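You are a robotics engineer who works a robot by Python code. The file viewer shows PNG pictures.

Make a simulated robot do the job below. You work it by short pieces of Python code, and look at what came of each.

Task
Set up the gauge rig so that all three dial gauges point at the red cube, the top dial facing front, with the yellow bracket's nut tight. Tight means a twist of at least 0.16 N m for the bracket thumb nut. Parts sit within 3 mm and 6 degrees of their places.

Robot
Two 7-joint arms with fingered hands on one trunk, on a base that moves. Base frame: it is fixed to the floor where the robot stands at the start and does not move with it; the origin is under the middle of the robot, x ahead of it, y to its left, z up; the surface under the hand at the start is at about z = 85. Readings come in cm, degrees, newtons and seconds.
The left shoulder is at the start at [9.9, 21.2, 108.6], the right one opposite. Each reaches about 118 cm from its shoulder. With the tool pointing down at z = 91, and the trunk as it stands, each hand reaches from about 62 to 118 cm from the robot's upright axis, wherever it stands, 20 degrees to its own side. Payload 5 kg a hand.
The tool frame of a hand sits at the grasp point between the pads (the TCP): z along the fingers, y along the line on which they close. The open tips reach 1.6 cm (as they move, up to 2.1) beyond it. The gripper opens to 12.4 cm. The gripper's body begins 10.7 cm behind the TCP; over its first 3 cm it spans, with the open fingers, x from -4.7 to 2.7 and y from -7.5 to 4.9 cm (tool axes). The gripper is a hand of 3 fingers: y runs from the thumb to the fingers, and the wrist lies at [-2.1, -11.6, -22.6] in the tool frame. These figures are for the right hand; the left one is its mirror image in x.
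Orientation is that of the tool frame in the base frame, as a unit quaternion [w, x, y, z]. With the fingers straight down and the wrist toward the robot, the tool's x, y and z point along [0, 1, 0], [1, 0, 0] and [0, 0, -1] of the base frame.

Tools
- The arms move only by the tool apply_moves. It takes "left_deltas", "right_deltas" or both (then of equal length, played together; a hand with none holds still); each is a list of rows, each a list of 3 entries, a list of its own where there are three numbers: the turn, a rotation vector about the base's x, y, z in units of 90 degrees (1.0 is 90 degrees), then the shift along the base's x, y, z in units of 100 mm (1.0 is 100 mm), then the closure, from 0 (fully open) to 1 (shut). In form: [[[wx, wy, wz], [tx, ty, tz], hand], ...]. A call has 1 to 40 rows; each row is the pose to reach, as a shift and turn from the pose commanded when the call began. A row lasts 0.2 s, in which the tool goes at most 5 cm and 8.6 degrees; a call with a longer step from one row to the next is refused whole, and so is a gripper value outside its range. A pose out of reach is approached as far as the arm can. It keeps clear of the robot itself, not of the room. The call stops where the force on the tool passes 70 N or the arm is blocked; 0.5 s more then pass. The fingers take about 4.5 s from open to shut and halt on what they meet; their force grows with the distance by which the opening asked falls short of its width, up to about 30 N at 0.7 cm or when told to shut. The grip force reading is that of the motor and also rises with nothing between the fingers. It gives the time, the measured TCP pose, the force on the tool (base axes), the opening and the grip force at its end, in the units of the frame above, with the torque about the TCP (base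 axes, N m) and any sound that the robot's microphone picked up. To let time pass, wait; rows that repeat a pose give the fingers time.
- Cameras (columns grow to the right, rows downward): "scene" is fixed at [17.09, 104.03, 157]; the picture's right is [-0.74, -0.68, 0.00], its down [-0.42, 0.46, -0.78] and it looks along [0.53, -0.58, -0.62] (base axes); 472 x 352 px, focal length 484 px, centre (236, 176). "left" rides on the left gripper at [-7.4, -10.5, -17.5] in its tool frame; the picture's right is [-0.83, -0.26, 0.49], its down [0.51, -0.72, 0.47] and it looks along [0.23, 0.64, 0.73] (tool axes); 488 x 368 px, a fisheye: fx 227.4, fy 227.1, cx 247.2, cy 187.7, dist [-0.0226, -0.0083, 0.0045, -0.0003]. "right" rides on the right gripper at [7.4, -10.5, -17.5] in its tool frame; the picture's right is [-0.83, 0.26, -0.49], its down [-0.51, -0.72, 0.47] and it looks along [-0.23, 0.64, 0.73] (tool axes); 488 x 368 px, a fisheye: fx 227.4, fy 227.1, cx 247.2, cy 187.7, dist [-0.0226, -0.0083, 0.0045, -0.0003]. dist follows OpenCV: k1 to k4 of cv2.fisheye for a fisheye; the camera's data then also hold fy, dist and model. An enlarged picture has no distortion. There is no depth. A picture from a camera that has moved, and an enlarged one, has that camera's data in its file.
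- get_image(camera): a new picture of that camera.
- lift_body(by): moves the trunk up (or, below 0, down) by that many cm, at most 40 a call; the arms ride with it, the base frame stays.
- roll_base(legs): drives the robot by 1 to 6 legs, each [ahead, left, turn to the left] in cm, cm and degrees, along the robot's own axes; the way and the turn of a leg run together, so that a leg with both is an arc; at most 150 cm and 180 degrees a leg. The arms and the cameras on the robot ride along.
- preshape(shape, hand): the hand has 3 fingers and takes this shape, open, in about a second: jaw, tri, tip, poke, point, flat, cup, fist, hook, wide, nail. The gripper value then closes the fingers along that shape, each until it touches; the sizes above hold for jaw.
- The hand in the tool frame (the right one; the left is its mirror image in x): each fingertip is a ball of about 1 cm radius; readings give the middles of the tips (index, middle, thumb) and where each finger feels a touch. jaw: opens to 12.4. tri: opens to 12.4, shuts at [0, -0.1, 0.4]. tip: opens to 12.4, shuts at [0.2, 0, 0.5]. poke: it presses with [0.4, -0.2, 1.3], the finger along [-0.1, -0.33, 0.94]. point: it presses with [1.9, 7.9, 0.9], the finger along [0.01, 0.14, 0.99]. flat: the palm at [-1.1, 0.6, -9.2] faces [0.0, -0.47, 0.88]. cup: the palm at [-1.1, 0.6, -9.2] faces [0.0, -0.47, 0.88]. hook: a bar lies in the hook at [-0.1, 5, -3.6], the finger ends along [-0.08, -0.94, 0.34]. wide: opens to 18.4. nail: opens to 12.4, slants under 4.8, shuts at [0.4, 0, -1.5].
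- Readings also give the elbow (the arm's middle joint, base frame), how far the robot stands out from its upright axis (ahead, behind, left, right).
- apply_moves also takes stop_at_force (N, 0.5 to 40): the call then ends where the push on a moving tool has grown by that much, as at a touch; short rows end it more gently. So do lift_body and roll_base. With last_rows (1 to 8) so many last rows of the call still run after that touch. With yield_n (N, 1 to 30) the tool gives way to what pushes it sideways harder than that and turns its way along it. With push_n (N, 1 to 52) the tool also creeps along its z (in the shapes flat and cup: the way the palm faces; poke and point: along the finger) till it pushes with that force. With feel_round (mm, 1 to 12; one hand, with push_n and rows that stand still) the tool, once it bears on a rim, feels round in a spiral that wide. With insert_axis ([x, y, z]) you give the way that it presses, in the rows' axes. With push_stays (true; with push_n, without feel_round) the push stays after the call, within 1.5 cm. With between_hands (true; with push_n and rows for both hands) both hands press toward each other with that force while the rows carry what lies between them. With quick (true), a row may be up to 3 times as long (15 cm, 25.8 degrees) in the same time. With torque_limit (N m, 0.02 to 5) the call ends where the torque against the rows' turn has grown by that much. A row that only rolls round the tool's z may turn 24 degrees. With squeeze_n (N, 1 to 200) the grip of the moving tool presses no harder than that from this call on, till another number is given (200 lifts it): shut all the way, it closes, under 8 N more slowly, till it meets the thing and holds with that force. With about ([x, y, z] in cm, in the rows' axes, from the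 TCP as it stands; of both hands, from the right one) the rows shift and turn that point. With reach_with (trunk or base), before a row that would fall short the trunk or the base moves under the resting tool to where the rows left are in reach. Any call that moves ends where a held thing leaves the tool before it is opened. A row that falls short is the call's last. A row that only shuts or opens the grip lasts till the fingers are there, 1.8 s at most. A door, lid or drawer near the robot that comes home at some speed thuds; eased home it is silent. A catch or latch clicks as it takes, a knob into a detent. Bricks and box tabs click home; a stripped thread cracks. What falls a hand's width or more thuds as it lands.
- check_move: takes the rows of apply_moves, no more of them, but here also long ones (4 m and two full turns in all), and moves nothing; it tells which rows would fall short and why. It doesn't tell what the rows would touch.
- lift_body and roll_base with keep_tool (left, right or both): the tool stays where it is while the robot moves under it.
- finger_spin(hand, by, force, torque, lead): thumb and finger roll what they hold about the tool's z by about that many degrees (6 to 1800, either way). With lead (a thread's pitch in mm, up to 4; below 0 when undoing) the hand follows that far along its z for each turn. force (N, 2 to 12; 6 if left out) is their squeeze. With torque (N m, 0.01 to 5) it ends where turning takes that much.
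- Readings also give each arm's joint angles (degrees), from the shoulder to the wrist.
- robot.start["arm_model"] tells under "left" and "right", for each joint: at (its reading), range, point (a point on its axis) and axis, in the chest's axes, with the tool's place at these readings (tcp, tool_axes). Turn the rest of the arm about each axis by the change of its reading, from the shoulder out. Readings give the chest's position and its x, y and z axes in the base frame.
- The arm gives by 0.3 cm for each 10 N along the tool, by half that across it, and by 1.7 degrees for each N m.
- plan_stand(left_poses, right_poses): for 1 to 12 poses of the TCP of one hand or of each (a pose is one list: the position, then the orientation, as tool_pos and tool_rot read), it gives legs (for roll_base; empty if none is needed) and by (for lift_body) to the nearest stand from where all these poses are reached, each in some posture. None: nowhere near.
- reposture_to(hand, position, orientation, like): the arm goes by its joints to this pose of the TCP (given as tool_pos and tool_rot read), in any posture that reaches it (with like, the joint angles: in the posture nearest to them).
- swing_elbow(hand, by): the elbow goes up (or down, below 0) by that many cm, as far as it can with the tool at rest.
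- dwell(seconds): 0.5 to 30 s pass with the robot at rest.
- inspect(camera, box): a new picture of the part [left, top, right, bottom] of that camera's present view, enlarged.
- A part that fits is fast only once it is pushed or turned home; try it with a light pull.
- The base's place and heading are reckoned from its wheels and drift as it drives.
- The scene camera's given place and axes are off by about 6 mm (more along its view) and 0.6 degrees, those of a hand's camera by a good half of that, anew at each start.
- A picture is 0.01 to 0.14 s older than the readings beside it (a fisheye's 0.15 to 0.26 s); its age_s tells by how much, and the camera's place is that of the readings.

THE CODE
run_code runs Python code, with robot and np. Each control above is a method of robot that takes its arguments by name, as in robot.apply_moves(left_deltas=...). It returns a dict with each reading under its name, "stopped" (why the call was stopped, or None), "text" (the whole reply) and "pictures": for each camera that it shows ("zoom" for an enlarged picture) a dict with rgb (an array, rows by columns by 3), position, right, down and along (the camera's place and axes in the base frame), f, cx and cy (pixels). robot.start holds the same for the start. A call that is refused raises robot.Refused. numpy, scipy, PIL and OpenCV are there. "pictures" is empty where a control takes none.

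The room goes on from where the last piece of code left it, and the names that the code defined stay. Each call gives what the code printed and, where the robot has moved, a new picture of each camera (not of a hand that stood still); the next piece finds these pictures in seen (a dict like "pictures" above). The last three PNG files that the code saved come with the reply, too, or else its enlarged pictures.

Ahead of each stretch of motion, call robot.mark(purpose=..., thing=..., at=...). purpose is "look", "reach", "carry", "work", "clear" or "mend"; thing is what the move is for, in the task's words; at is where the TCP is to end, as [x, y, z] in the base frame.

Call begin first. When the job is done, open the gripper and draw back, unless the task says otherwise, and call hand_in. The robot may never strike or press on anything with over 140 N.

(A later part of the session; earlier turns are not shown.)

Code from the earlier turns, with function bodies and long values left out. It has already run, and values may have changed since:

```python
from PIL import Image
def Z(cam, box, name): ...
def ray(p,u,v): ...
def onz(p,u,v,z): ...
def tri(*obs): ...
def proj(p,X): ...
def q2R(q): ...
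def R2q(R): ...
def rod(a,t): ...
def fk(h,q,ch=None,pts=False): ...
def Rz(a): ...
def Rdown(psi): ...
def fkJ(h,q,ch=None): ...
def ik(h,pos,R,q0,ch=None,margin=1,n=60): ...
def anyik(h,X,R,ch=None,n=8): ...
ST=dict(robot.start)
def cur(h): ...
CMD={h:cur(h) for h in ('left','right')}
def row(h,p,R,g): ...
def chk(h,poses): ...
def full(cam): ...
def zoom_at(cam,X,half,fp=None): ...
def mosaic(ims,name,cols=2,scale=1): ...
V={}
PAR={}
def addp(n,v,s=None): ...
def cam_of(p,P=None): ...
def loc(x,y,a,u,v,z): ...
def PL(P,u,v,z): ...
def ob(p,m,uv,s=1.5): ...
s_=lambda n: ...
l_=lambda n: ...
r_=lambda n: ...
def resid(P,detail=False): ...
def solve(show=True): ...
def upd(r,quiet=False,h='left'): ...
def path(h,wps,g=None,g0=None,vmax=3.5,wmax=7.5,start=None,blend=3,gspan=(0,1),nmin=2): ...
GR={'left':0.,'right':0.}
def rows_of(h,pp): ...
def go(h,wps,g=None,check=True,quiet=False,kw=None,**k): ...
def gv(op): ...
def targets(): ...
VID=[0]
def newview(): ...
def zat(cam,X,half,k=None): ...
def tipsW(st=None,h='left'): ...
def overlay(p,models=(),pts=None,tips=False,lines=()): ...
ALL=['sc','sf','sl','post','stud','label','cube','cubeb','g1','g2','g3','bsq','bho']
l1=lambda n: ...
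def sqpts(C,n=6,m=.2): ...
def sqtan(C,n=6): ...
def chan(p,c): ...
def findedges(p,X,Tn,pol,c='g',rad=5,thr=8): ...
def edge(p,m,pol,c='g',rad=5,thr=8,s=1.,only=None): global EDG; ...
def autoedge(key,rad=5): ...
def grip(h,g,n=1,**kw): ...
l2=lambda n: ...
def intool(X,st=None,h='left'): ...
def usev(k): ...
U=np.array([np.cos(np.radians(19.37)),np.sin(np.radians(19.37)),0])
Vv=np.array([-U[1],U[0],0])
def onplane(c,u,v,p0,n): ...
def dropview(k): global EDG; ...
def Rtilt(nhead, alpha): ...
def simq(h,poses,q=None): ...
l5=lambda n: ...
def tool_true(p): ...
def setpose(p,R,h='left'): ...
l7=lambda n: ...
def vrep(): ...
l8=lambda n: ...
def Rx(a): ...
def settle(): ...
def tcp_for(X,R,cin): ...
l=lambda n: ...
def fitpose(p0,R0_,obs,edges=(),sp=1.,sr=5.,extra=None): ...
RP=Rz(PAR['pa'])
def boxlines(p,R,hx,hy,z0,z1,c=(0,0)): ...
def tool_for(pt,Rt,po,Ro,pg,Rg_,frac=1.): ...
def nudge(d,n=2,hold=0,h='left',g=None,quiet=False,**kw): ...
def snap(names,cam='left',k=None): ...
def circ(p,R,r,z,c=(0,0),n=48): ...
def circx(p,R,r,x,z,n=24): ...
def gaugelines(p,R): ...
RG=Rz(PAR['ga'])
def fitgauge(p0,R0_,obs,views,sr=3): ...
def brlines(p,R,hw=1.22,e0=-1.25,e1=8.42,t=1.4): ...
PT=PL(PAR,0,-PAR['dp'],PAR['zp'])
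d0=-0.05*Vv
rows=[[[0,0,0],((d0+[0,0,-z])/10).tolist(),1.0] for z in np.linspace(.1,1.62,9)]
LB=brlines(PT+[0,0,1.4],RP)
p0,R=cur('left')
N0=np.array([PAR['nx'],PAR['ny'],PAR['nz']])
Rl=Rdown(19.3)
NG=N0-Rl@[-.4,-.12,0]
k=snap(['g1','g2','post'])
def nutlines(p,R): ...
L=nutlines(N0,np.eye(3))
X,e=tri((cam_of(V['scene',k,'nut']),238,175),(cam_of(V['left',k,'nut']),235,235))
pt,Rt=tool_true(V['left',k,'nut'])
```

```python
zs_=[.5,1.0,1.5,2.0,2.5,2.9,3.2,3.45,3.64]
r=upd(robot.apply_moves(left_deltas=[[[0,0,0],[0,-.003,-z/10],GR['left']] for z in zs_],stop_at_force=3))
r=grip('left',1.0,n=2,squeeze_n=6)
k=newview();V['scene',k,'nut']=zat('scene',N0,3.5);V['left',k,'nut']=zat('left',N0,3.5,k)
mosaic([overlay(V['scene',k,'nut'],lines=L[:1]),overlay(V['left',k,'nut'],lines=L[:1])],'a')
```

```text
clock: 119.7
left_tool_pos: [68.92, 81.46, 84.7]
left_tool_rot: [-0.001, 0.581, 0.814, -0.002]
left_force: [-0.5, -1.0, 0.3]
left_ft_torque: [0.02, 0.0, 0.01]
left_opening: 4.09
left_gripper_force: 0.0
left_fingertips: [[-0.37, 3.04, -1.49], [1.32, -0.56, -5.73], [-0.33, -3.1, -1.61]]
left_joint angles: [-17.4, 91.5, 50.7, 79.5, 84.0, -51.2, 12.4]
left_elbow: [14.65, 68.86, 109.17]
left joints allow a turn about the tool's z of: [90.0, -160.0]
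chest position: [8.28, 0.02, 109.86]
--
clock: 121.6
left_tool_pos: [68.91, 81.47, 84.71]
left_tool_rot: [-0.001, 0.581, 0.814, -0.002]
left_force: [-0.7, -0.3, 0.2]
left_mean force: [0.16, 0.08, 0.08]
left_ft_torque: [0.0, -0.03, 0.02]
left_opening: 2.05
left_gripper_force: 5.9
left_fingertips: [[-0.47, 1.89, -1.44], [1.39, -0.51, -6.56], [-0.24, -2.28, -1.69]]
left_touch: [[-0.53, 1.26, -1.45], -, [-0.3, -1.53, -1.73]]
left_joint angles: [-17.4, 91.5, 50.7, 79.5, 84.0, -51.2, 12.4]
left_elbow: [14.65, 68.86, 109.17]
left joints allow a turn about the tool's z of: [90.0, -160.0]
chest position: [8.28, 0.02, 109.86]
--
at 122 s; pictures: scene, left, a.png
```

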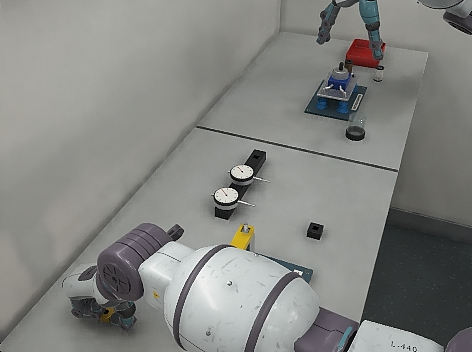

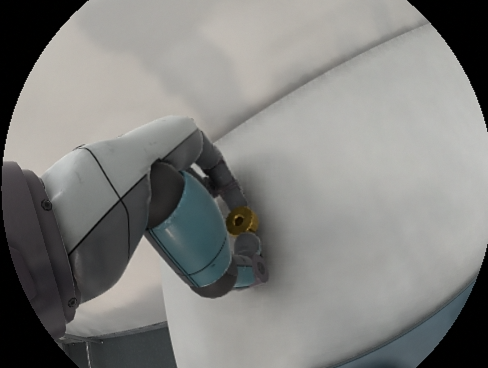

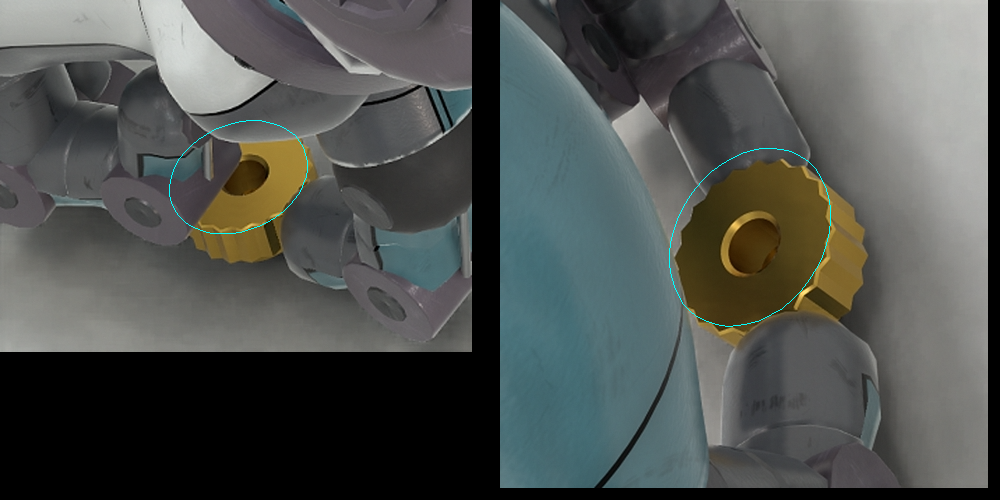

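```python
nin=np.array([-.43,-.14,-2.05]);hov=tcp_for(PL(PAR,0,-PAR['dp'],99.1),Rl,nin);p0,R=cur('left')
robot.mark(purpose='carry',thing='thumb nut',at=(hov-[0,0,.8]).tolist())
r=go('left',[(p0+[0,0,2],R,.8),(p0+[0,0,8]-3*U-4*Vv,Rl),(hov+7*U+7*Vv+[0,0,1.5],Rl),(hov+U+Vv+[0,0,1.4],Rl),(hov,Rl,.8)],vmax=2.2)
settle()
k=snap(['g1','g2','label','sf']);print(k)
X=PL(PAR,0,-7.2,97.6)
V['scene',k,'h']=zat('scene',X,3);V['left',k,'h']=zat('left',X,3,k)
mosaic([overlay(V['scene',k,'h'],['stud']),overlay(V['left',k,'h'],['stud']),overlay(zat('scene',PL(PAR,0,-3.5,94.5),5.2),lines=LB)],'a',cols=3)
```

```text
clock: 126.1
left_tool_pos: [58.58, 56.5, 96.88]
left_tool_rot: [0.0, 0.58, 0.815, 0.001]
left_force: [-0.2, 0.5, -0.9]
left_ft_torque: [-0.01, 0.02, -0.01]
left_opening: 2.05
left_gripper_force: 5.7
left_fingertips: [[-0.47, 1.89, -1.44], [1.27, -0.35, -7.06], [-0.24, -2.28, -1.69]]
left_touch: [[-0.51, 1.24, -1.35], -, [-0.36, -1.52, -1.62]]
left_joint angles: [-12.1, 81.0, 67.1, 121.8, 69.7, -81.4, 41.7]
left_elbow: [7.83, 68.68, 104.99]
left joints allow a turn about the tool's z of: [210.0, -150.0]
chest position: [8.2, 0.01, 109.87]
--
24
at 127 s; pictures: scene, left, a.png
```

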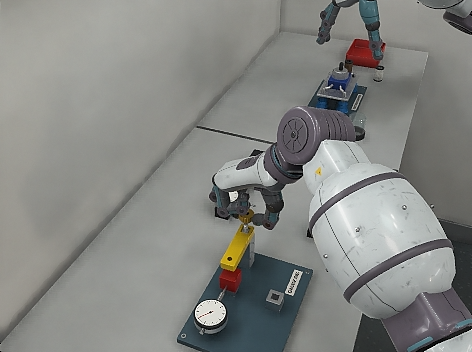

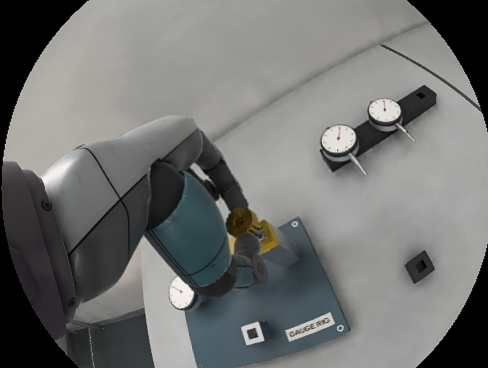

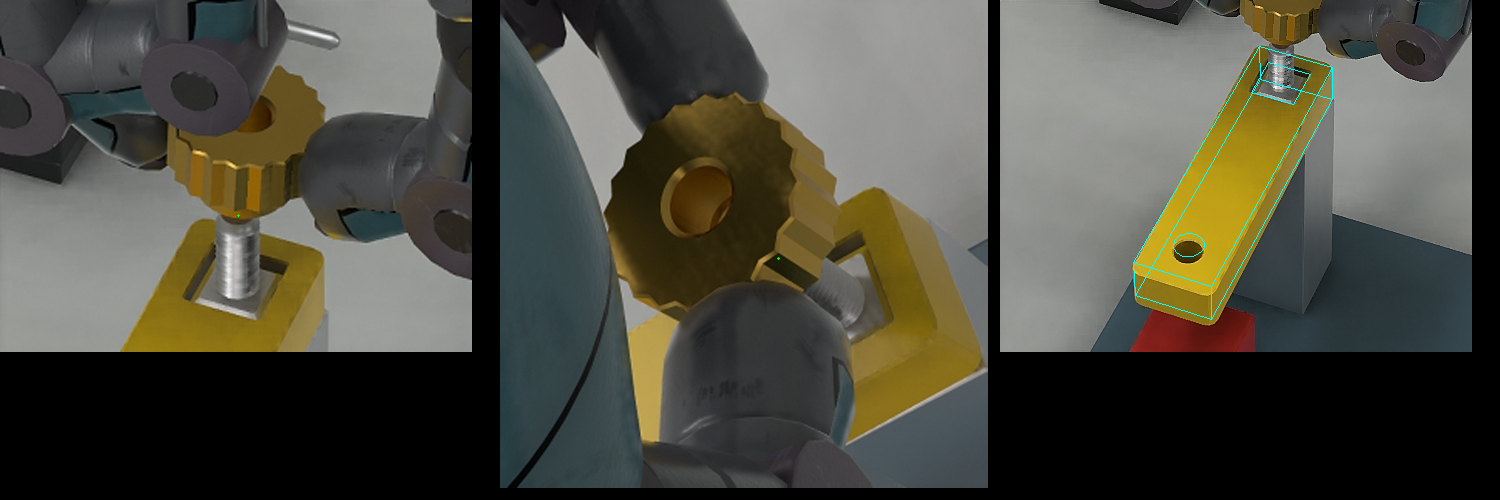

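```python
usev(k)
for n in('g1','g2','label','sf'):print(autoedge(('left',k,n),9))
solve(False)
for n in('g1','g2','label','sf'):autoedge(('left',k,n),4)
solve(False);pt,Rt=tool_true(V['left',k,'h']);print(pt)
X,e=tri((cam_of(V['scene',k,'h']),249,113),(cam_of(V['left',k,'h']),197,196))
STUD=PL(PAR,0,-PAR['dp'],PAR['zst']);print((X-STUD)@RP,e,'in tool',(X-pt)@Rt)
def nutlines(p,R): return [circ(p,R,1.39,-.03),circ(p,R,1.39,-1.1),circ(p,R,.87,-1.75),circ(p,R,.47,0),circ(p,R,.4,-1.7)]
L=nutlines(X,np.eye(3))
def big(im,s=2): return im.resize((im.width*s,im.height*s),Image.LANCZOS)
big(overlay(V['scene',k,'h'],['stud'],lines=L)).save('a.png');big(overlay(V['left',k,'h'],['stud'],lines=L)).save('b.png')
```

```text
[24]
[24]
[24]
[24, 24]
[58.592 56.438 96.92 ]
[-0.118 -0.161  2.395] [0.03, 0.03] in tool [-0.52  -0.239 -2.189]
at 127 s; pictures: a.png, b.png
```

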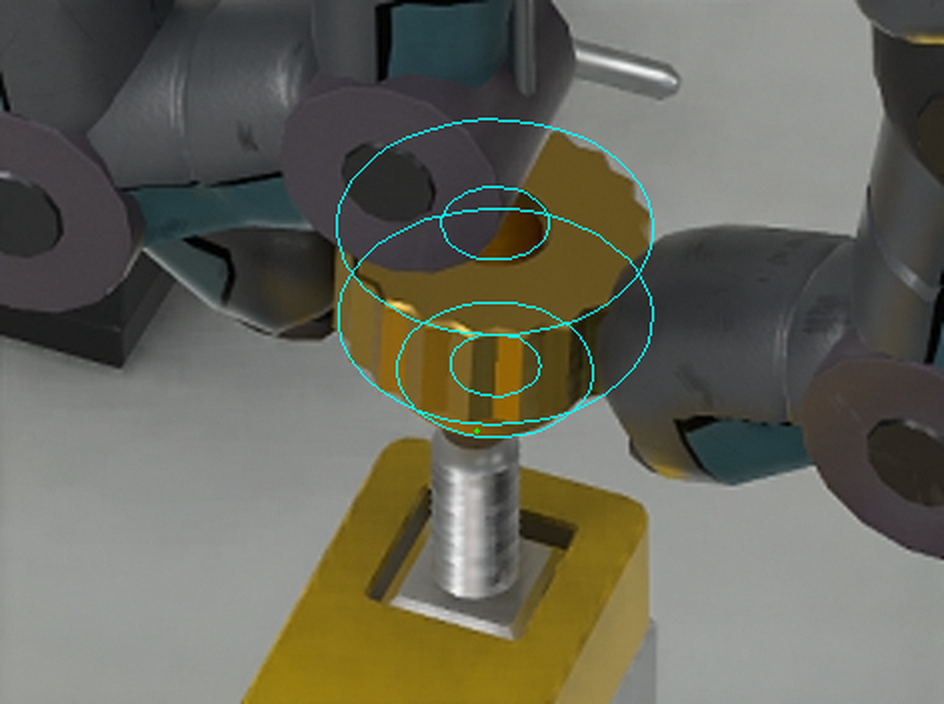

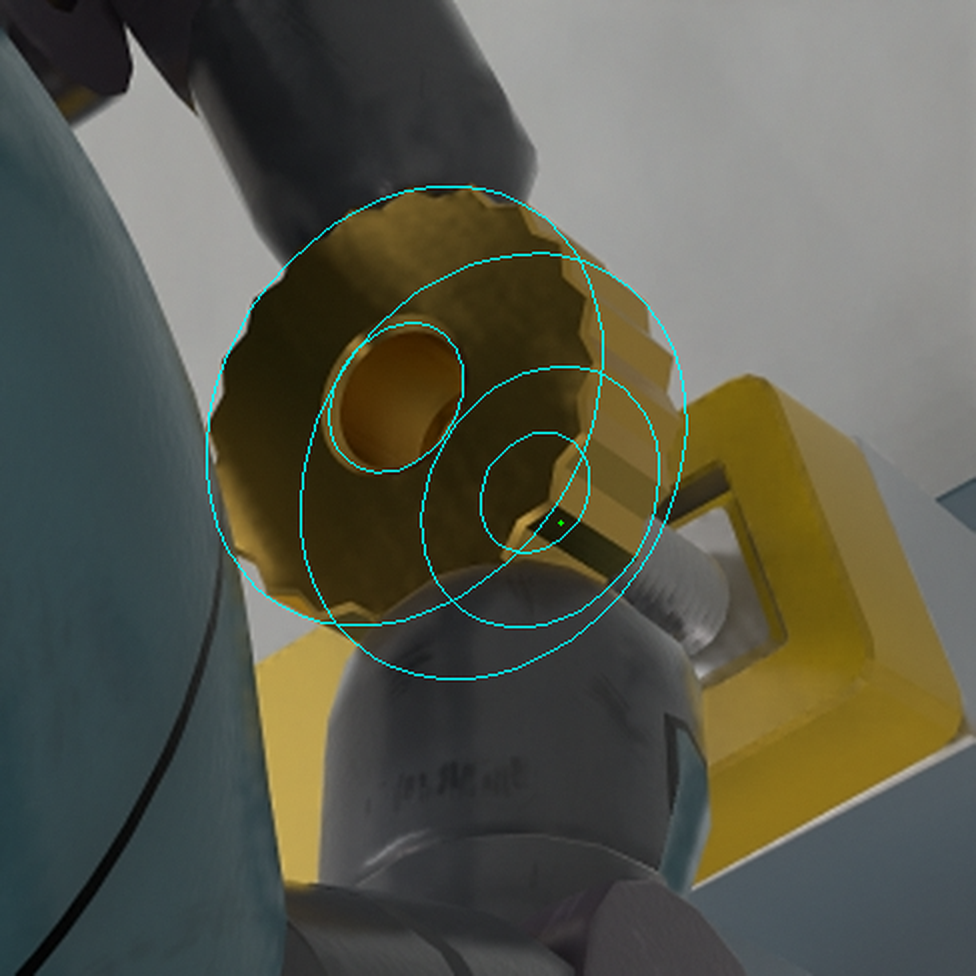

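```python
d0=0.10*U+0.15*Vv
rows=[[[0,0,0],((d0+[0,0,-z])/10).tolist(),1.0] for z in [.1,.25,.4,.5,.6,.7,.8,.9,1.0,1.1,1.2,1.3,1.4]]
r=upd(robot.apply_moves(left_deltas=rows,stop_at_force=2.5))
settle();print(ST['left_mean force'],ST['left_tool_pos'])
def nutlook(zt=None):
    k=newview();X=PL(PAR,0,-7.2,97.)
    V['scene',k,'h']=zat('scene',X,3);V['left',k,'h']=zat('left',X,3,k)
    zt=zt or cur('left')[0][2]+2.17
    L=nutlines(PL(PAR,0,-PAR['dp'],zt),np.eye(3));print('model top',zt)
    mosaic([V['scene',k,'h'],V['left',k,'h'],overlay(V['scene',k,'h'],lines=L),overlay(V['left',k,'h'],['post'],lines=L)],'a')
nutlook()
```

```text
clock: 129.5
left_tool_pos: [58.61, 56.64, 95.59]
left_tool_rot: [0.0, 0.58, 0.815, 0.001]
left_force: [-0.5, -0.2, -1.1]
left_ft_torque: [0.02, -0.02, 0.01]
left_opening: 2.06
left_gripper_force: 6.2
left_fingertips: [[-0.54, 1.92, -1.46], [1.27, -0.35, -7.06], [-0.22, -2.3, -1.62]]
left_touch: [[-0.45, 1.24, -1.38], -, [-0.27, -1.54, -1.62]]
left_joint angles: [-12.6, 80.3, 65.9, 122.1, 68.6, -80.1, 41.8]
left_elbow: [7.24, 68.87, 104.68]
left joints allow a turn about the tool's z of: [210.0, -70.0]
chest position: [8.19, 0.01, 109.87]
--
[0.14, -0.39, -0.55] [58.63, 56.63, 95.61]
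model top 97.78
at 130 s; pictures: scene, left, a.png
```

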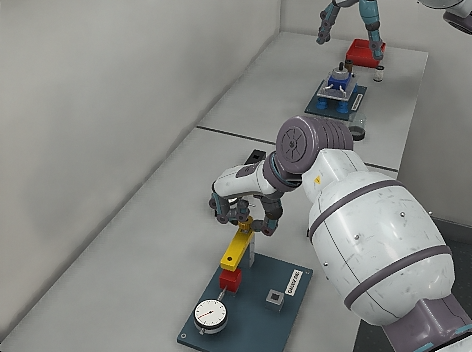

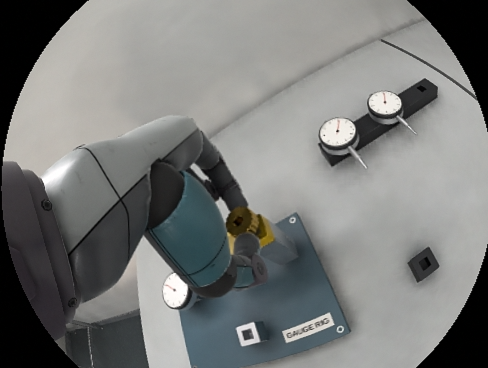

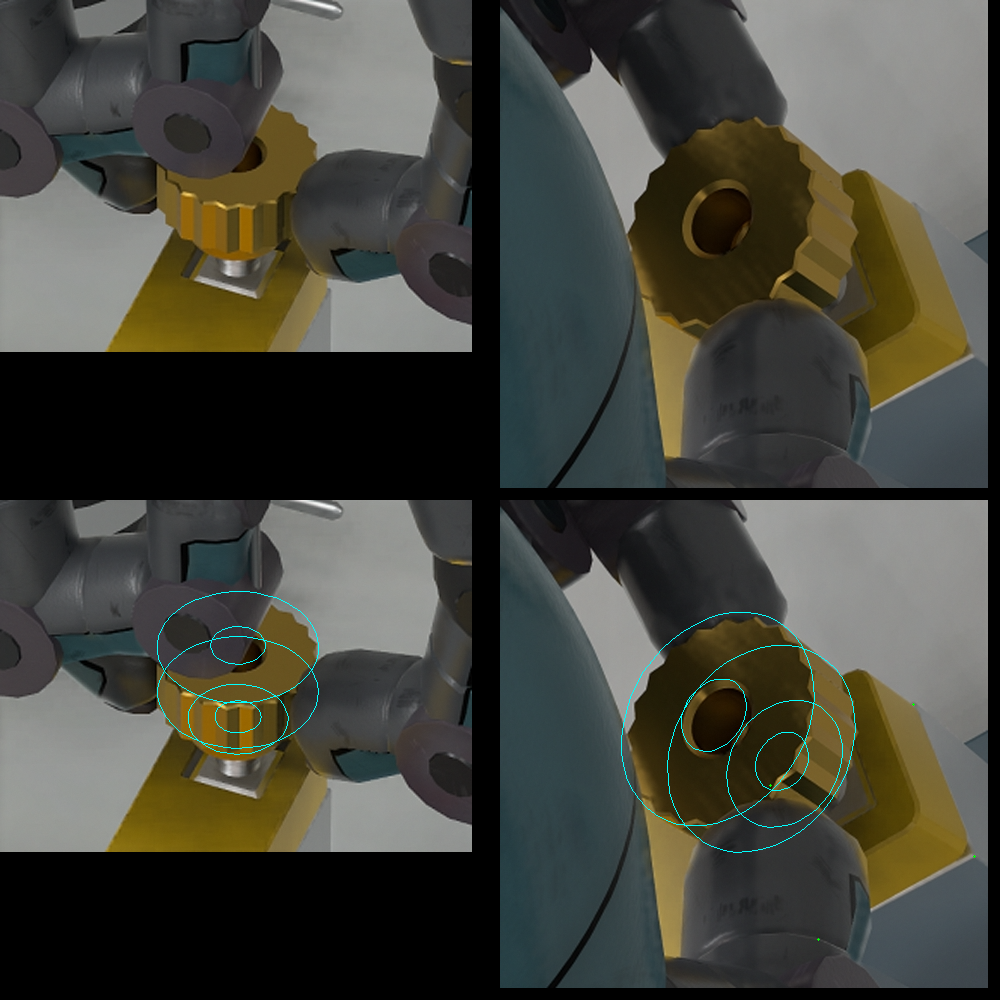

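```python
r=nudge([0,0,-1.0],10,stop_at_force=2.5)
settle();print(ST['left_mean force'],ST['left_tool_pos'])
nutlook(cur('left')[0][2]+2.05)
```

```text
clock: 131.5
left_tool_pos: [58.61, 56.57, 95.13]
left_tool_rot: [0.0, 0.58, 0.815, 0.001]
left_force: [-1.3, -0.6, 1.5]
left_ft_torque: [-0.02, -0.03, 0.0]
left_opening: 2.04
left_gripper_force: 5.9
left_fingertips: [[-0.54, 1.92, -1.46], [1.27, -0.35, -7.06], [-0.22, -2.3, -1.62]]
left_touch: [[-0.49, 1.24, -1.38], -, [-0.3, -1.55, -1.61]]
left_joint angles: [-12.6, 80.2, 65.6, 122.2, 68.4, -79.7, 41.9]
left_elbow: [7.27, 69.13, 104.41]
left joints allow a turn about the tool's z of: [210.0, -130.0]
chest position: [8.18, -0.01, 109.87]
stopped in row 5 (left hand): the force on the tool changed by as much as was asked; the commanded pose now lies on the row's line, as far along as the tool got
--
[-0.08, -0.61, 0.17] [58.61, 56.57, 95.13]
model top 97.17999999999999
at 132 s; pictures: scene, a.png
```

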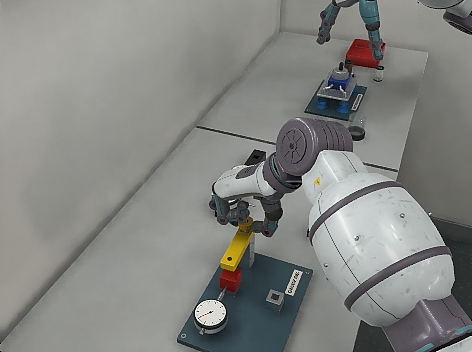

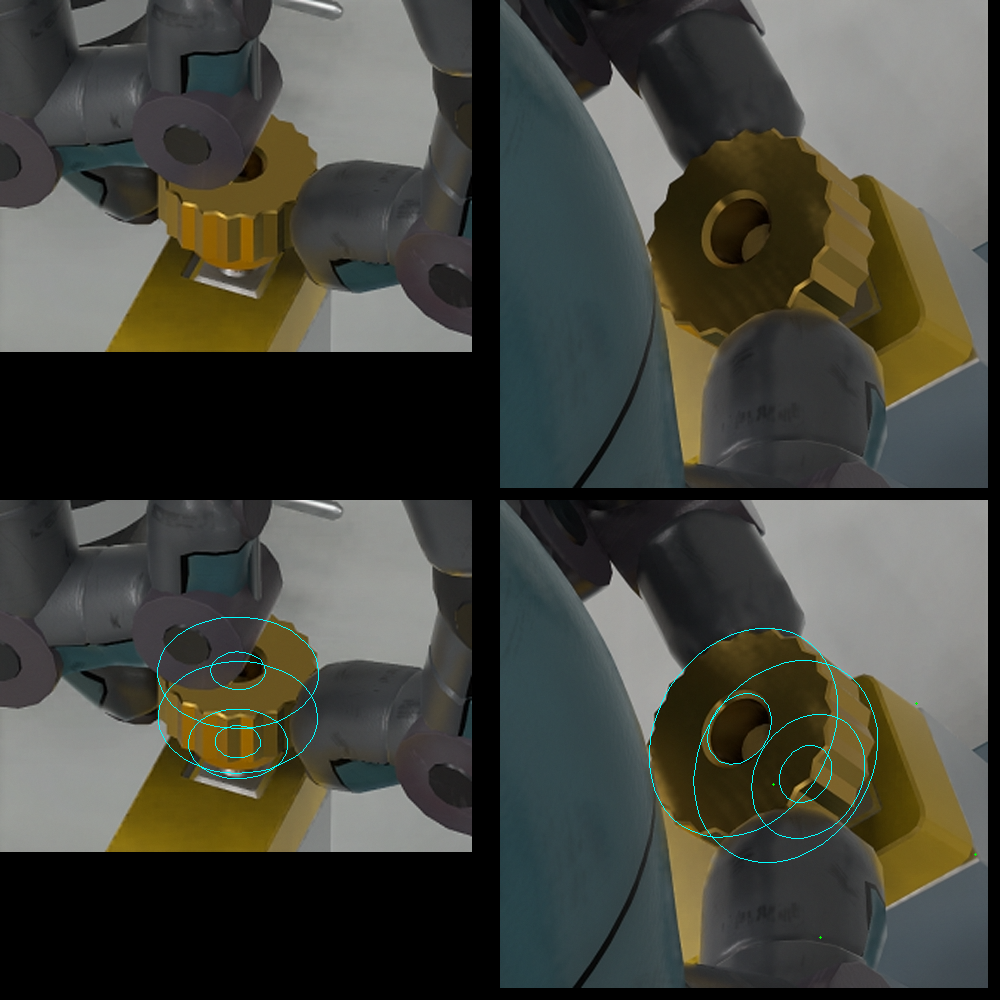

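```python
robot.mark(purpose='work',thing='thumb nut',at=(cur('left')[0]-[0,0,.5]).tolist())
kprev=VID[0]
r=upd(robot.finger_spin(hand='left',by=360,force=6,torque=0.22,lead=1.25))
settle();nutlook(97.2)
```

```text
clock: 156.4
left_tool_pos: [58.67, 56.62, 95.23]
left_tool_rot: [0.0, 0.58, 0.815, 0.001]
left_force: [0.5, -0.8, 0.8]
left_ft_torque: [0.0, 0.02, -0.01]
left_opening: 2.81
left_gripper_force: 0.1
left_fingertips: [[-0.67, 2.43, -1.39], [1.3, -0.28, -6.19], [-0.33, -2.53, -1.6]]
left_joint angles: [-12.6, 80.2, 65.5, 122.1, 68.3, -79.6, 41.8]
left_elbow: [7.27, 69.13, 104.41]
chest position: [8.18, 0.0, 109.87]
fingers rolled: 359.0
strokes: 12
--
model top 97.2
at 157 s; pictures: scene, left, a.png
```

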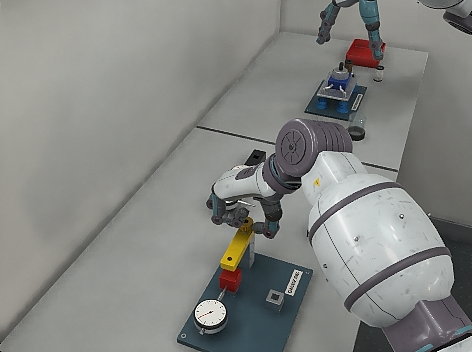

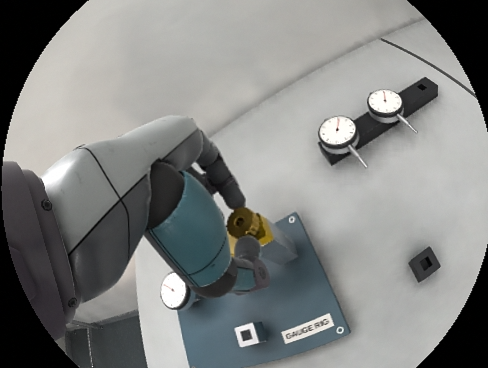

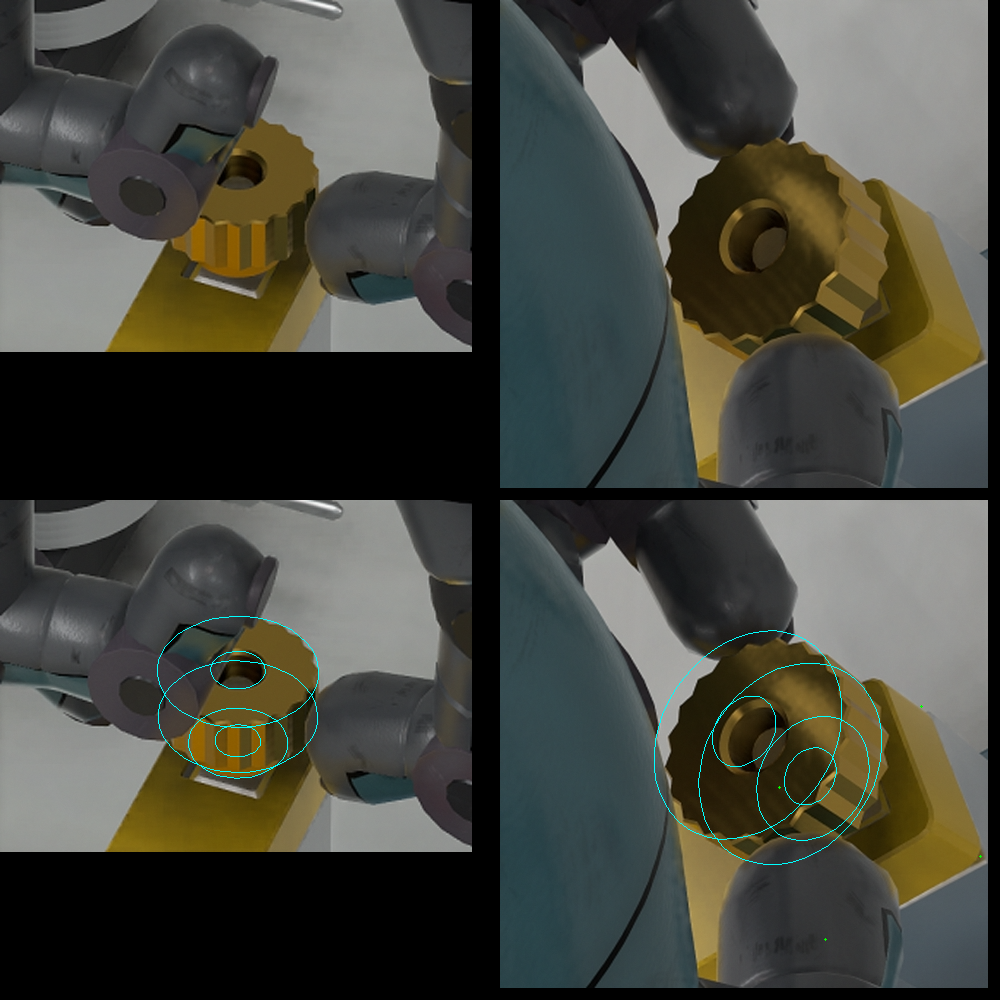

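```python
r=upd(robot.finger_spin(hand='left',by=900,force=6,torque=0.22,lead=1.5))
settle();nutlook(96.8)
```

```text
clock: 218.4
left_tool_pos: [58.72, 56.64, 94.82]
left_tool_rot: [-0.001, 0.579, 0.816, 0.001]
left_force: [0.1, -1.0, 0.9]
left_mean force: [-1.15, -0.18, 0.09]
left_ft_torque: [0.02, -0.01, 0.0]
left_opening: 2.96
left_gripper_force: 0.0
left_fingertips: [[-0.5, 2.38, -1.41], [1.29, -0.36, -6.03], [-0.26, -2.55, -1.55]]
left_touch: [-, -, [-0.27, -1.67, -1.64]]
left_joint angles: [-12.8, 80.1, 65.1, 122.3, 67.9, -79.3, 42.2]
left_elbow: [6.94, 68.51, 104.24]
chest position: [8.18, 0.0, 109.87]
fingers rolled: 896.0
strokes: 30
--
model top 96.8
at 219 s; pictures: scene, left, a.png
```

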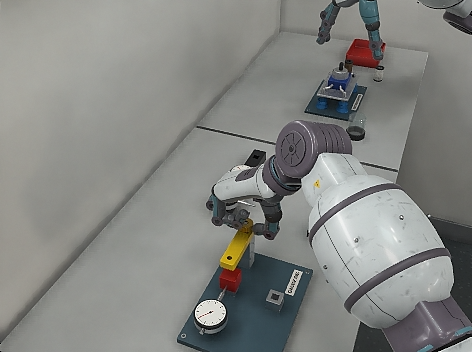

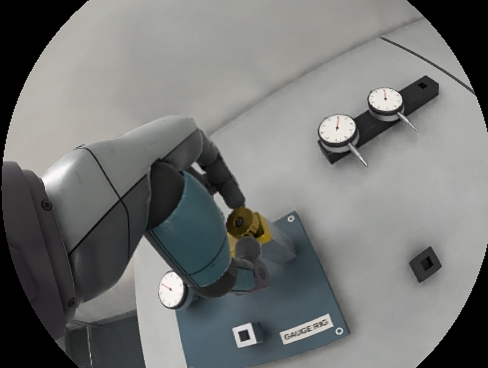

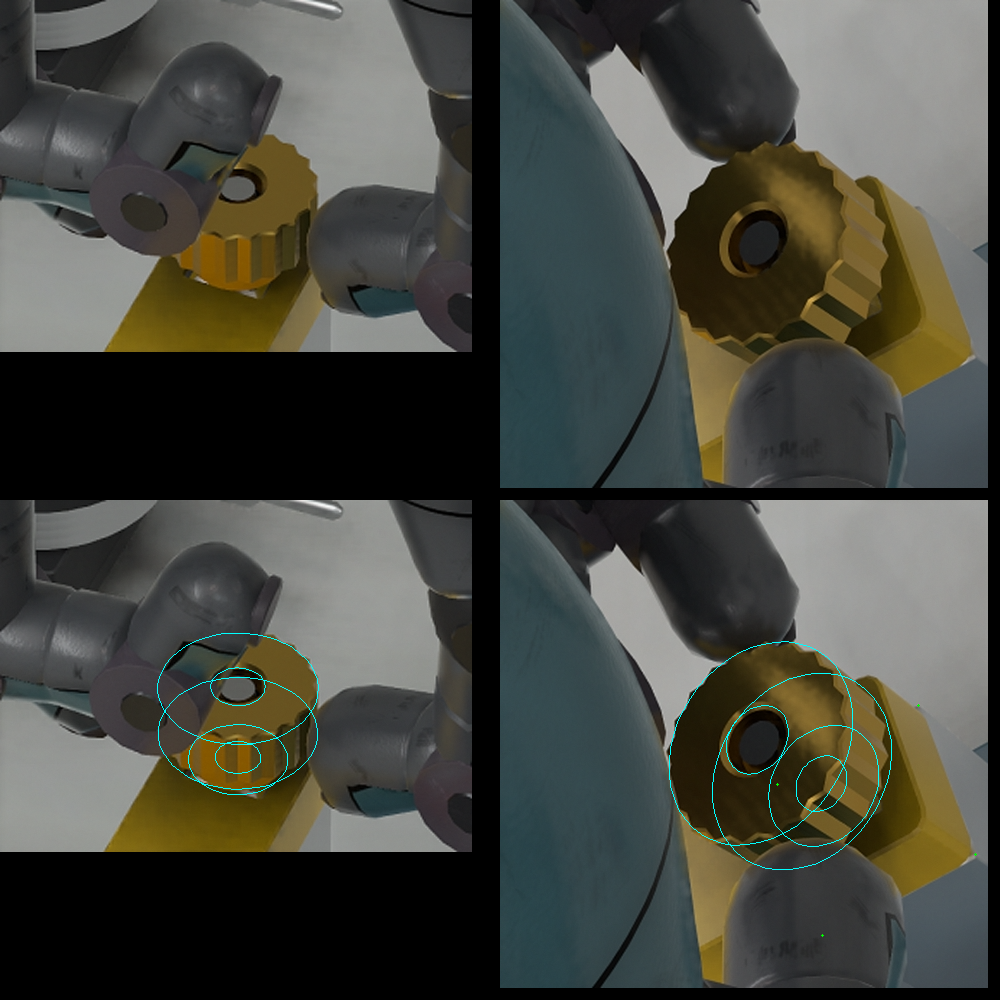

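```python
r=upd(robot.finger_spin(hand='left',by=600,force=7,torque=0.22,lead=1.25))
settle();nutlook(96.78)
```

```text
clock: 263.1
left_tool_pos: [58.6, 56.67, 94.58]
left_tool_rot: [-0.001, 0.579, 0.816, 0.001]
left_force: [0.2, -0.6, 0.0]
left_mean force: [-1.66, -0.27, 0.13]
left_ft_torque: [0.01, -0.01, -0.01]
left_opening: 3.05
left_gripper_force: 0.1
left_fingertips: [[-0.47, 2.57, -1.47], [1.3, -0.28, -6.23], [-0.13, -2.69, -1.71]]
left_joint angles: [-12.8, 79.9, 65.0, 122.3, 67.7, -79.1, 42.2]
left_elbow: [6.75, 68.67, 104.17]
chest position: [8.19, 0.0, 109.87]
fingers rolled: 598.0
strokes: 21
--
model top 96.78
at 264 s; pictures: scene, a.png
```

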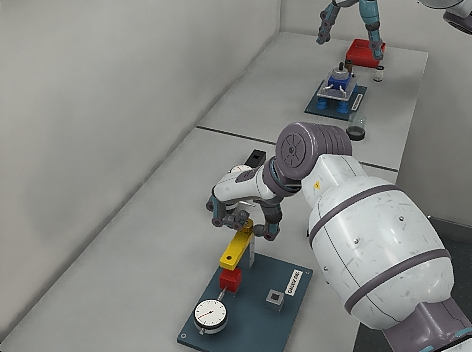

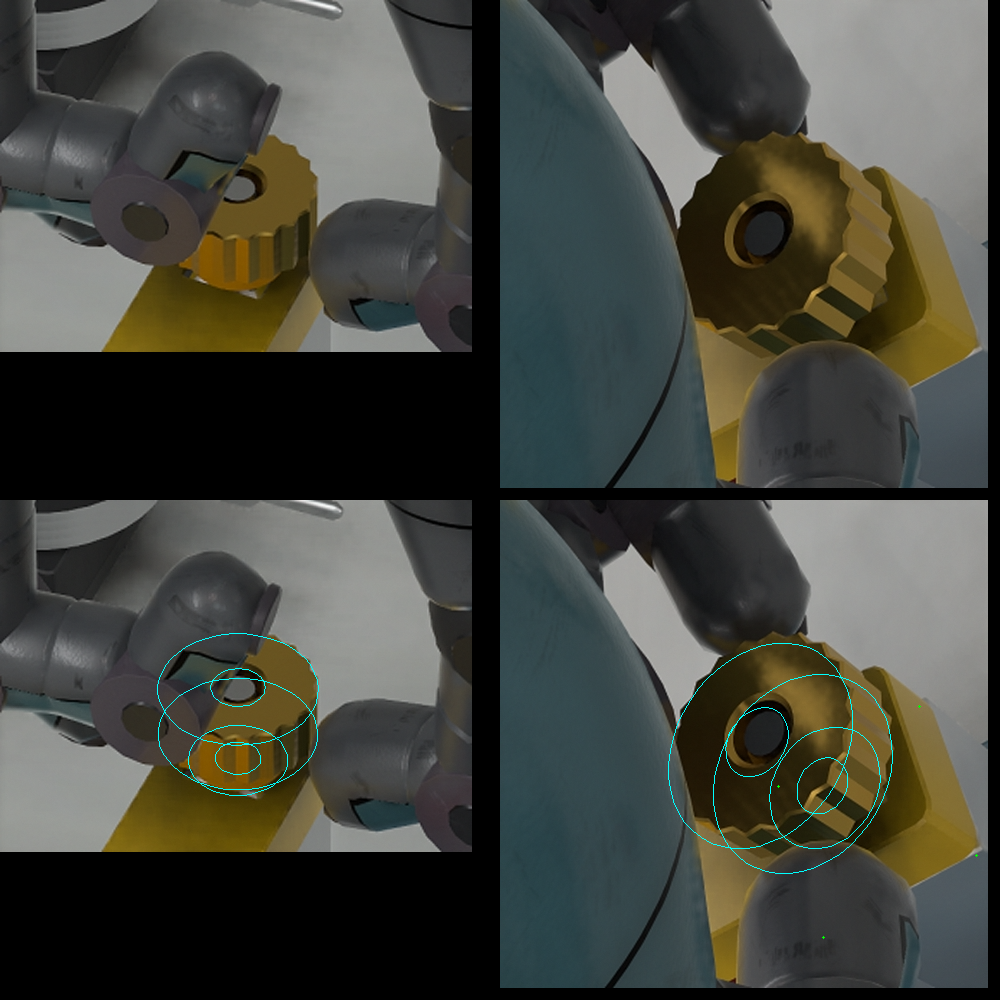

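```python
r=upd(robot.apply_moves(left_deltas=[[[0,0,0],[.005,0,.012],GR['left']*0+gv(3.0)],[[0,0,0],[.005,0,.012],1.0],[[0,0,0],[.005,0,.012],1.0]],squeeze_n=18));GR['left']=1.0
ab=STUD-cur('left')[0];ab[2]=0;print(ab)
rows=[[[0,0,-a/90],[0,0,0],1.0] for a in np.arange(1.5,45.1,1.5)]
r=upd(robot.apply_moves(left_deltas=rows,about=ab.tolist(),torque_limit=0.24))
def yaw(): R=cur('left')[1];return np.degrees(np.arctan2(R[1,1],R[0,1]))
print('yaw',yaw())
nutlook(96.8)
```

```text
clock: 265.6
left_tool_pos: [58.55, 56.64, 94.62]
left_tool_rot: [0.0, 0.578, 0.816, 0.001]
left_force: [-3.1, 1.2, 0.2]
left_mean force: [-2.71, 0.97, 0.32]
left_ft_torque: [-0.04, -0.08, 0.05]
left_opening: 1.97
left_gripper_force: 17.9
left_fingertips: [[-0.52, 1.82, -1.42], [1.29, -0.34, -6.75], [-0.34, -2.46, -1.63]]
left_touch: [[-0.7, 1.14, -1.41], -, [-0.46, -1.58, -1.6]]
left_joint angles: [-12.8, 79.9, 65.0, 122.3, 67.8, -79.2, 42.1]
left_elbow: [6.75, 68.67, 104.17]
left joints allow a turn about the tool's z of: [210.0, -130.0]
chest position: [8.15, 0.01, 109.87]
--
[ 0.045 -0.583  0.   ]
clock: 273.6
left_tool_pos: [59.1, 56.54, 94.72]
left_tool_rot: [0.004, 0.815, 0.579, 0.003]
left_force: [-1.3, -0.5, -0.4]
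left_ft_torque: [0.0, -0.08, 0.25]
left_opening: 1.81
left_gripper_force: 18.5
left_fingertips: [[-0.45, 1.62, -1.35], [1.27, -0.31, -7.12], [-0.34, -2.46, -1.63]]
left_touch: [[-0.62, 1.1, -1.41], -, [-0.26, -1.6, -1.62]]
left_joint angles: [-9.2, 79.2, 62.3, 112.5, 92.8, -70.7, -5.8]
left_elbow: [7.2, 68.78, 103.44]
left joints allow a turn about the tool's z of: [170.0, -170.0]
chest position: [8.17, 0.0, 109.87]
stopped in row 28 (left hand): the torque grew by the amount asked; the commanded pose is now the measured one
--
yaw -19.217858922125547
model top 96.8
at 274 s; pictures: scene, left, a.png
```

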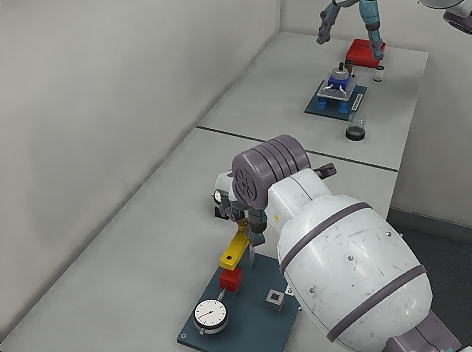

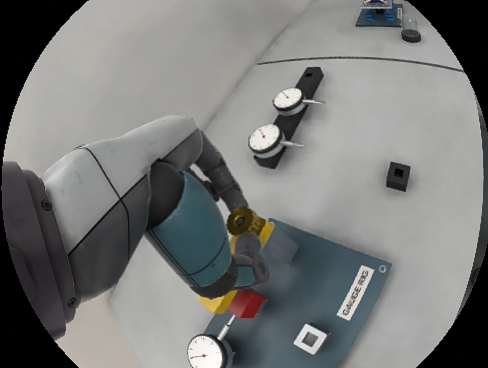

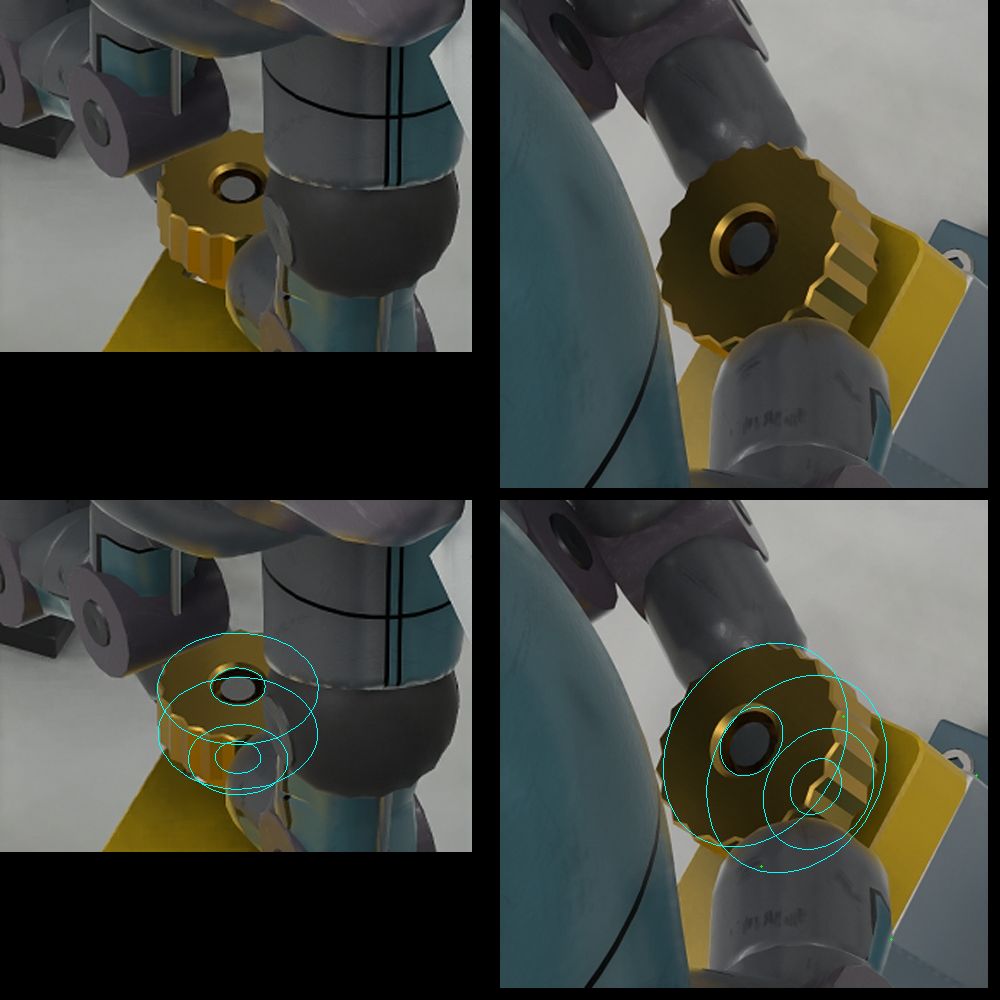

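```python
r=settle();print(r['left_ft_torque'],r['left_mean force'],r.get('left_touch'))
p0,R=cur('left');G1=np.array([PAR['g1x'],PAR['g1y'],89.15]);G2=np.array([PAR['g2x'],PAR['g2y'],89.15]);SF=PL(PAR,-PAR['df'],0,PAR['zs'])
for name,G,ps in(('g1',G1,109.3),('g1',G1,90),('g2',G2,-70.7)):
    print(name,ps);d=-180 if ps>0 else 180
    seq=[(p0+[0,0,6],R),(G+[0,0,12],Rdown(ps/2)),(G+[0,0,8],Rdown(ps)),(G,Rdown(ps)),(G+[0,0,10],Rdown(ps)),(PL(PAR,-6,-14,102),Rdown(ps+d/2)),(SF+[0,0,12]-4*U,Rdown(ps+d)),(SF+[0,0,1.7],Rdown(ps+d))]
    simq('left',seq);CMD['left']=cur('left');print(chk('left',seq)['text'])
```

```text
[0.04, -0.03, 0.2] [-1.64, -0.69, -0.49] [[-0.64, 1.11, -1.5], None, [-0.26, -1.56, -1.62]]
g1 109.3
[ -7.  82.  66. 110.  96. -76.  -5.] 0.0 elbow [  9.  69. 105.] wrist [ 49.  62. 123.] wrist u 67 cam [ 47.  53. 118.]
[-15. 114.  61. 110.  69. -94.  92.] 0.0 elbow [ 28.  64. 121.] wrist [ 64.  38. 124.] wrist u 73 cam [ 73.  33. 119.]
[ -22.  126.   59.   96.   86. -114.  142.] 0.0 elbow [ 37.  58. 123.] wrist [ 74.  35. 120.] wrist u 82 cam [ 83.  39. 115.]
[ -27.  126.   57.   97.   83. -108.  146.] 0.01 elbow [ 38.  58. 120.] wrist [ 74.  35. 112.] wrist u 82 cam [ 83.  39. 107.]
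[ -19.  127.   57.   95.   87. -114.  141.] 0.01 elbow [ 37.  57. 125.] wrist [ 74.  35. 122.] wrist u 82 cam [ 83.  39. 117.]
[  2.  85.  61. 131.  74. -92.  52.] 0.0 elbow [ 10.  69. 107.] wrist [ 44.  46. 125.] wrist u 56 cam [ 48.  37. 120.]
[   7.   73.   63.  106.  119. -106.  -53.] 0.0 elbow [ 6. 68. 98.] wrist [ 43.  70. 123.] wrist u 64 cam [ 34.  66. 118.]
[  4.  72.  53. 104. 114. -97. -63.] 0.02 elbow [ 5. 68. 97.] wrist [ 46.  72. 113.] wrist u 68 cam [ 38.  68. 108.]
every row is in reach
left fingertips at the last pose, as now bent (base frame): [[48.3, 58.3, 91.6], [49.4, 60.7, 97.3], [47.2, 62.2, 91.8]]
g1 90
[ -7.  82.  66. 110.  96. -76.  -5.] 0.0 elbow [  9.  69. 105.] wrist [ 49.  62. 123.] wrist u 67 cam [ 47.  53. 118.]
[-14. 111.  61. 111.  69. -89.  83.] 0.0 elbow [ 27.  65. 120.] wrist [ 63.  40. 124.] wrist u 73 cam [ 70.  34. 119.]
[ -20.  122.   59.  103.   77. -108.  126.] 0.0 elbow [ 34.  60. 123.] wrist [ 71.  35. 120.] wrist u 78 cam [ 80.  36. 115.]
[ -26.  122.   57.  104.   74. -103.  130.] 0.01 elbow [ 35.  60. 120.] wrist [ 71.  35. 112.] wrist u 78 cam [ 80.  36. 107.]
[ -19.  122.   60.  102.   78. -109.  125.] 0.01 elbow [ 34.  60. 123.] wrist [ 71.  35. 122.] wrist u 78 cam [ 80.  36. 117.]
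[ -3.  82.  66. 128.  82. -84.  31.] 0.0 elbow [  9.  69. 105.] wrist [ 44.  50. 125.] wrist u 58 cam [ 45.  40. 120.]
[   0.   79.   63.  103.  126. -110.  -70.] 0.0 elbow [  7.  69. 103.] wrist [ 47.  70. 123.] wrist u 67 cam [ 37.  69. 118.]
[  -4.   79.   53.  100.  121. -101.  -81.] 0.0 elbow [  7.  69. 103.] wrist [ 50.  72. 113.] wrist u 71 cam [ 41.  71. 108.]
every row is in reach
left fingertips at the last pose, as now bent (base frame): [[47.7, 58.4, 91.6], [49.5, 60.3, 97.3], [47.9, 62.5, 91.8]]
g2 -70.7
[ -7.  82.  66. 110.  96. -76.  -5.] 0.0 elbow [  9.  69. 105.] wrist [ 49.  62. 123.] wrist u 67 cam [ 47.  53. 118.]
[-16. 112.  61. 100. 109. -57.  -8.] 0.0 elbow [ 27.  64. 120.] wrist [ 67.  46. 124.] wrist u 79 cam [ 63.  38. 119.]
[-27. 116.  67.  89. 130. -68. -54.] 0.0 elbow [ 32.  63. 118.] wrist [ 74.  49. 120.] wrist u 86 cam [ 65.  45. 115.]
[-33. 115.  65.  90. 129. -61. -57.] 0.01 elbow [ 32.  63. 116.] wrist [ 74.  49. 112.] wrist u 86 cam [ 65.  45. 107.]
[-26. 116.  67.  88. 131. -69. -53.] 0.01 elbow [ 32.  63. 119.] wrist [ 74.  49. 122.] wrist u 86 cam [ 65.  45. 117.]
[ -4.  85.  67. 131.  74. -91.  53.] 0.0 elbow [ 10.  69. 107.] wrist [ 44.  46. 125.] wrist u 56 cam [ 48.  37. 120.]
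[ -65.   74.  115.  131.   73. -114.  125.] 8.53 elbow [  0.  68. 112.] wrist [ 41.  52. 120.] wrist u 55 cam [ 55.  51. 118.]
[ -65.   83.  104.  126.   66. -114.  132.] 3.81 elbow [  8.  69. 110.] wrist [ 48.  51. 111.] wrist u 62 cam [ 59.  53. 108.]
every row is in reach
left fingertips at the last pose, as now bent (base frame): [[48.1, 61.8, 91.6], [47.1, 59.4, 97.3], [49.3, 57.9, 91.8]]
at 274 s; pictures: scene
```

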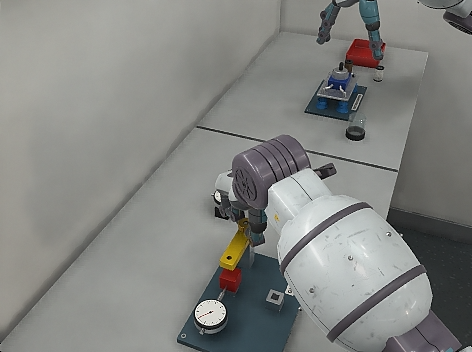

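```python
robot.mark(purpose='clear',thing='thumb nut',at=(p0+[0,0,4]).tolist())
r=grip('left',0.66);assert ST['left_opening']>3.7
p0,R=cur('left');Rq=Rdown(100);G1t=G1-Rq@[0.12,-0.25,0]
robot.mark(purpose='reach',thing='dial gauge',at=G1t.tolist())
r=go('left',[(p0+[0,0,4],R,1.5),(p0+[5,-4,5],Rdown(25)),(G1t+[0,0,7],Rq)],vmax=3)
r=upd(robot.preshape(shape='jaw',hand='left'),quiet=True);GR['left']=0
k=snap(['g1','g2','label','sf']);print(k,[key for key in V if key[1]==k])
G1c=np.array([PAR['g1x'],PAR['g1y'],PAR['zg']])
V['scene',k,'hole']=zat('scene',PL(PAR,0,0,94.8),2.5)
mosaic([overlay(V['left',k,'g1'],lines=gaugelines(G1c,RG)),overlay(zat('scene',PL(PAR,0,-3.5,94.5),5.5),lines=LB),overlay(V['scene',k,'hole'],lines=LB),zat('left',PL(PAR,0,-6,95),4)],'a')
```

```text
clock: 275.6
left_tool_pos: [59.13, 56.57, 94.72]
left_tool_rot: [0.003, 0.818, 0.575, 0.003]
left_force: [0.5, -0.5, 0.0]
left_mean force: [-0.57, -0.43, 0.08]
left_ft_torque: [0.01, -0.03, -0.01]
left_opening: 4.25
left_gripper_force: 0.1
left_fingertips: [[-0.33, 3.11, -1.34], [1.24, -0.49, -5.78], [-0.24, -3.27, -1.64]]
left_joint angles: [-9.2, 79.3, 62.3, 112.3, 93.2, -70.8, -6.4]
left_elbow: [7.02, 68.96, 103.58]
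left joints allow a turn about the tool's z of: [170.0, -170.0]
chest position: [8.19, 0.0, 109.87]
--
clock: 280.3
left_tool_pos: [72.67, 46.5, 96.0]
left_tool_rot: [0.001, -0.086, 0.996, -0.001]
left_force: [-0.1, -0.9, 0.3]
left_ft_torque: [0.01, -0.01, 0.03]
left_opening: 4.15
left_gripper_force: 0.0
left_fingertips: [[-0.33, 3.11, -1.34], [1.33, -0.43, -5.66], [-0.3, -3.16, -1.55]]
left_joint angles: [-13.9, 127.4, 47.0, 99.8, 86.0, -104.4, 135.3]
left_elbow: [35.08, 57.38, 126.97]
left joints allow a turn about the tool's z of: [290.0, -60.0]
chest position: [8.19, -0.01, 109.82]
--
31 [('left', 31, 'g1'), ('left', 31, 'g2'), ('left', 31, 'label'), ('left', 31, 'sf')]
at 288 s; pictures: scene, left, a.png
```

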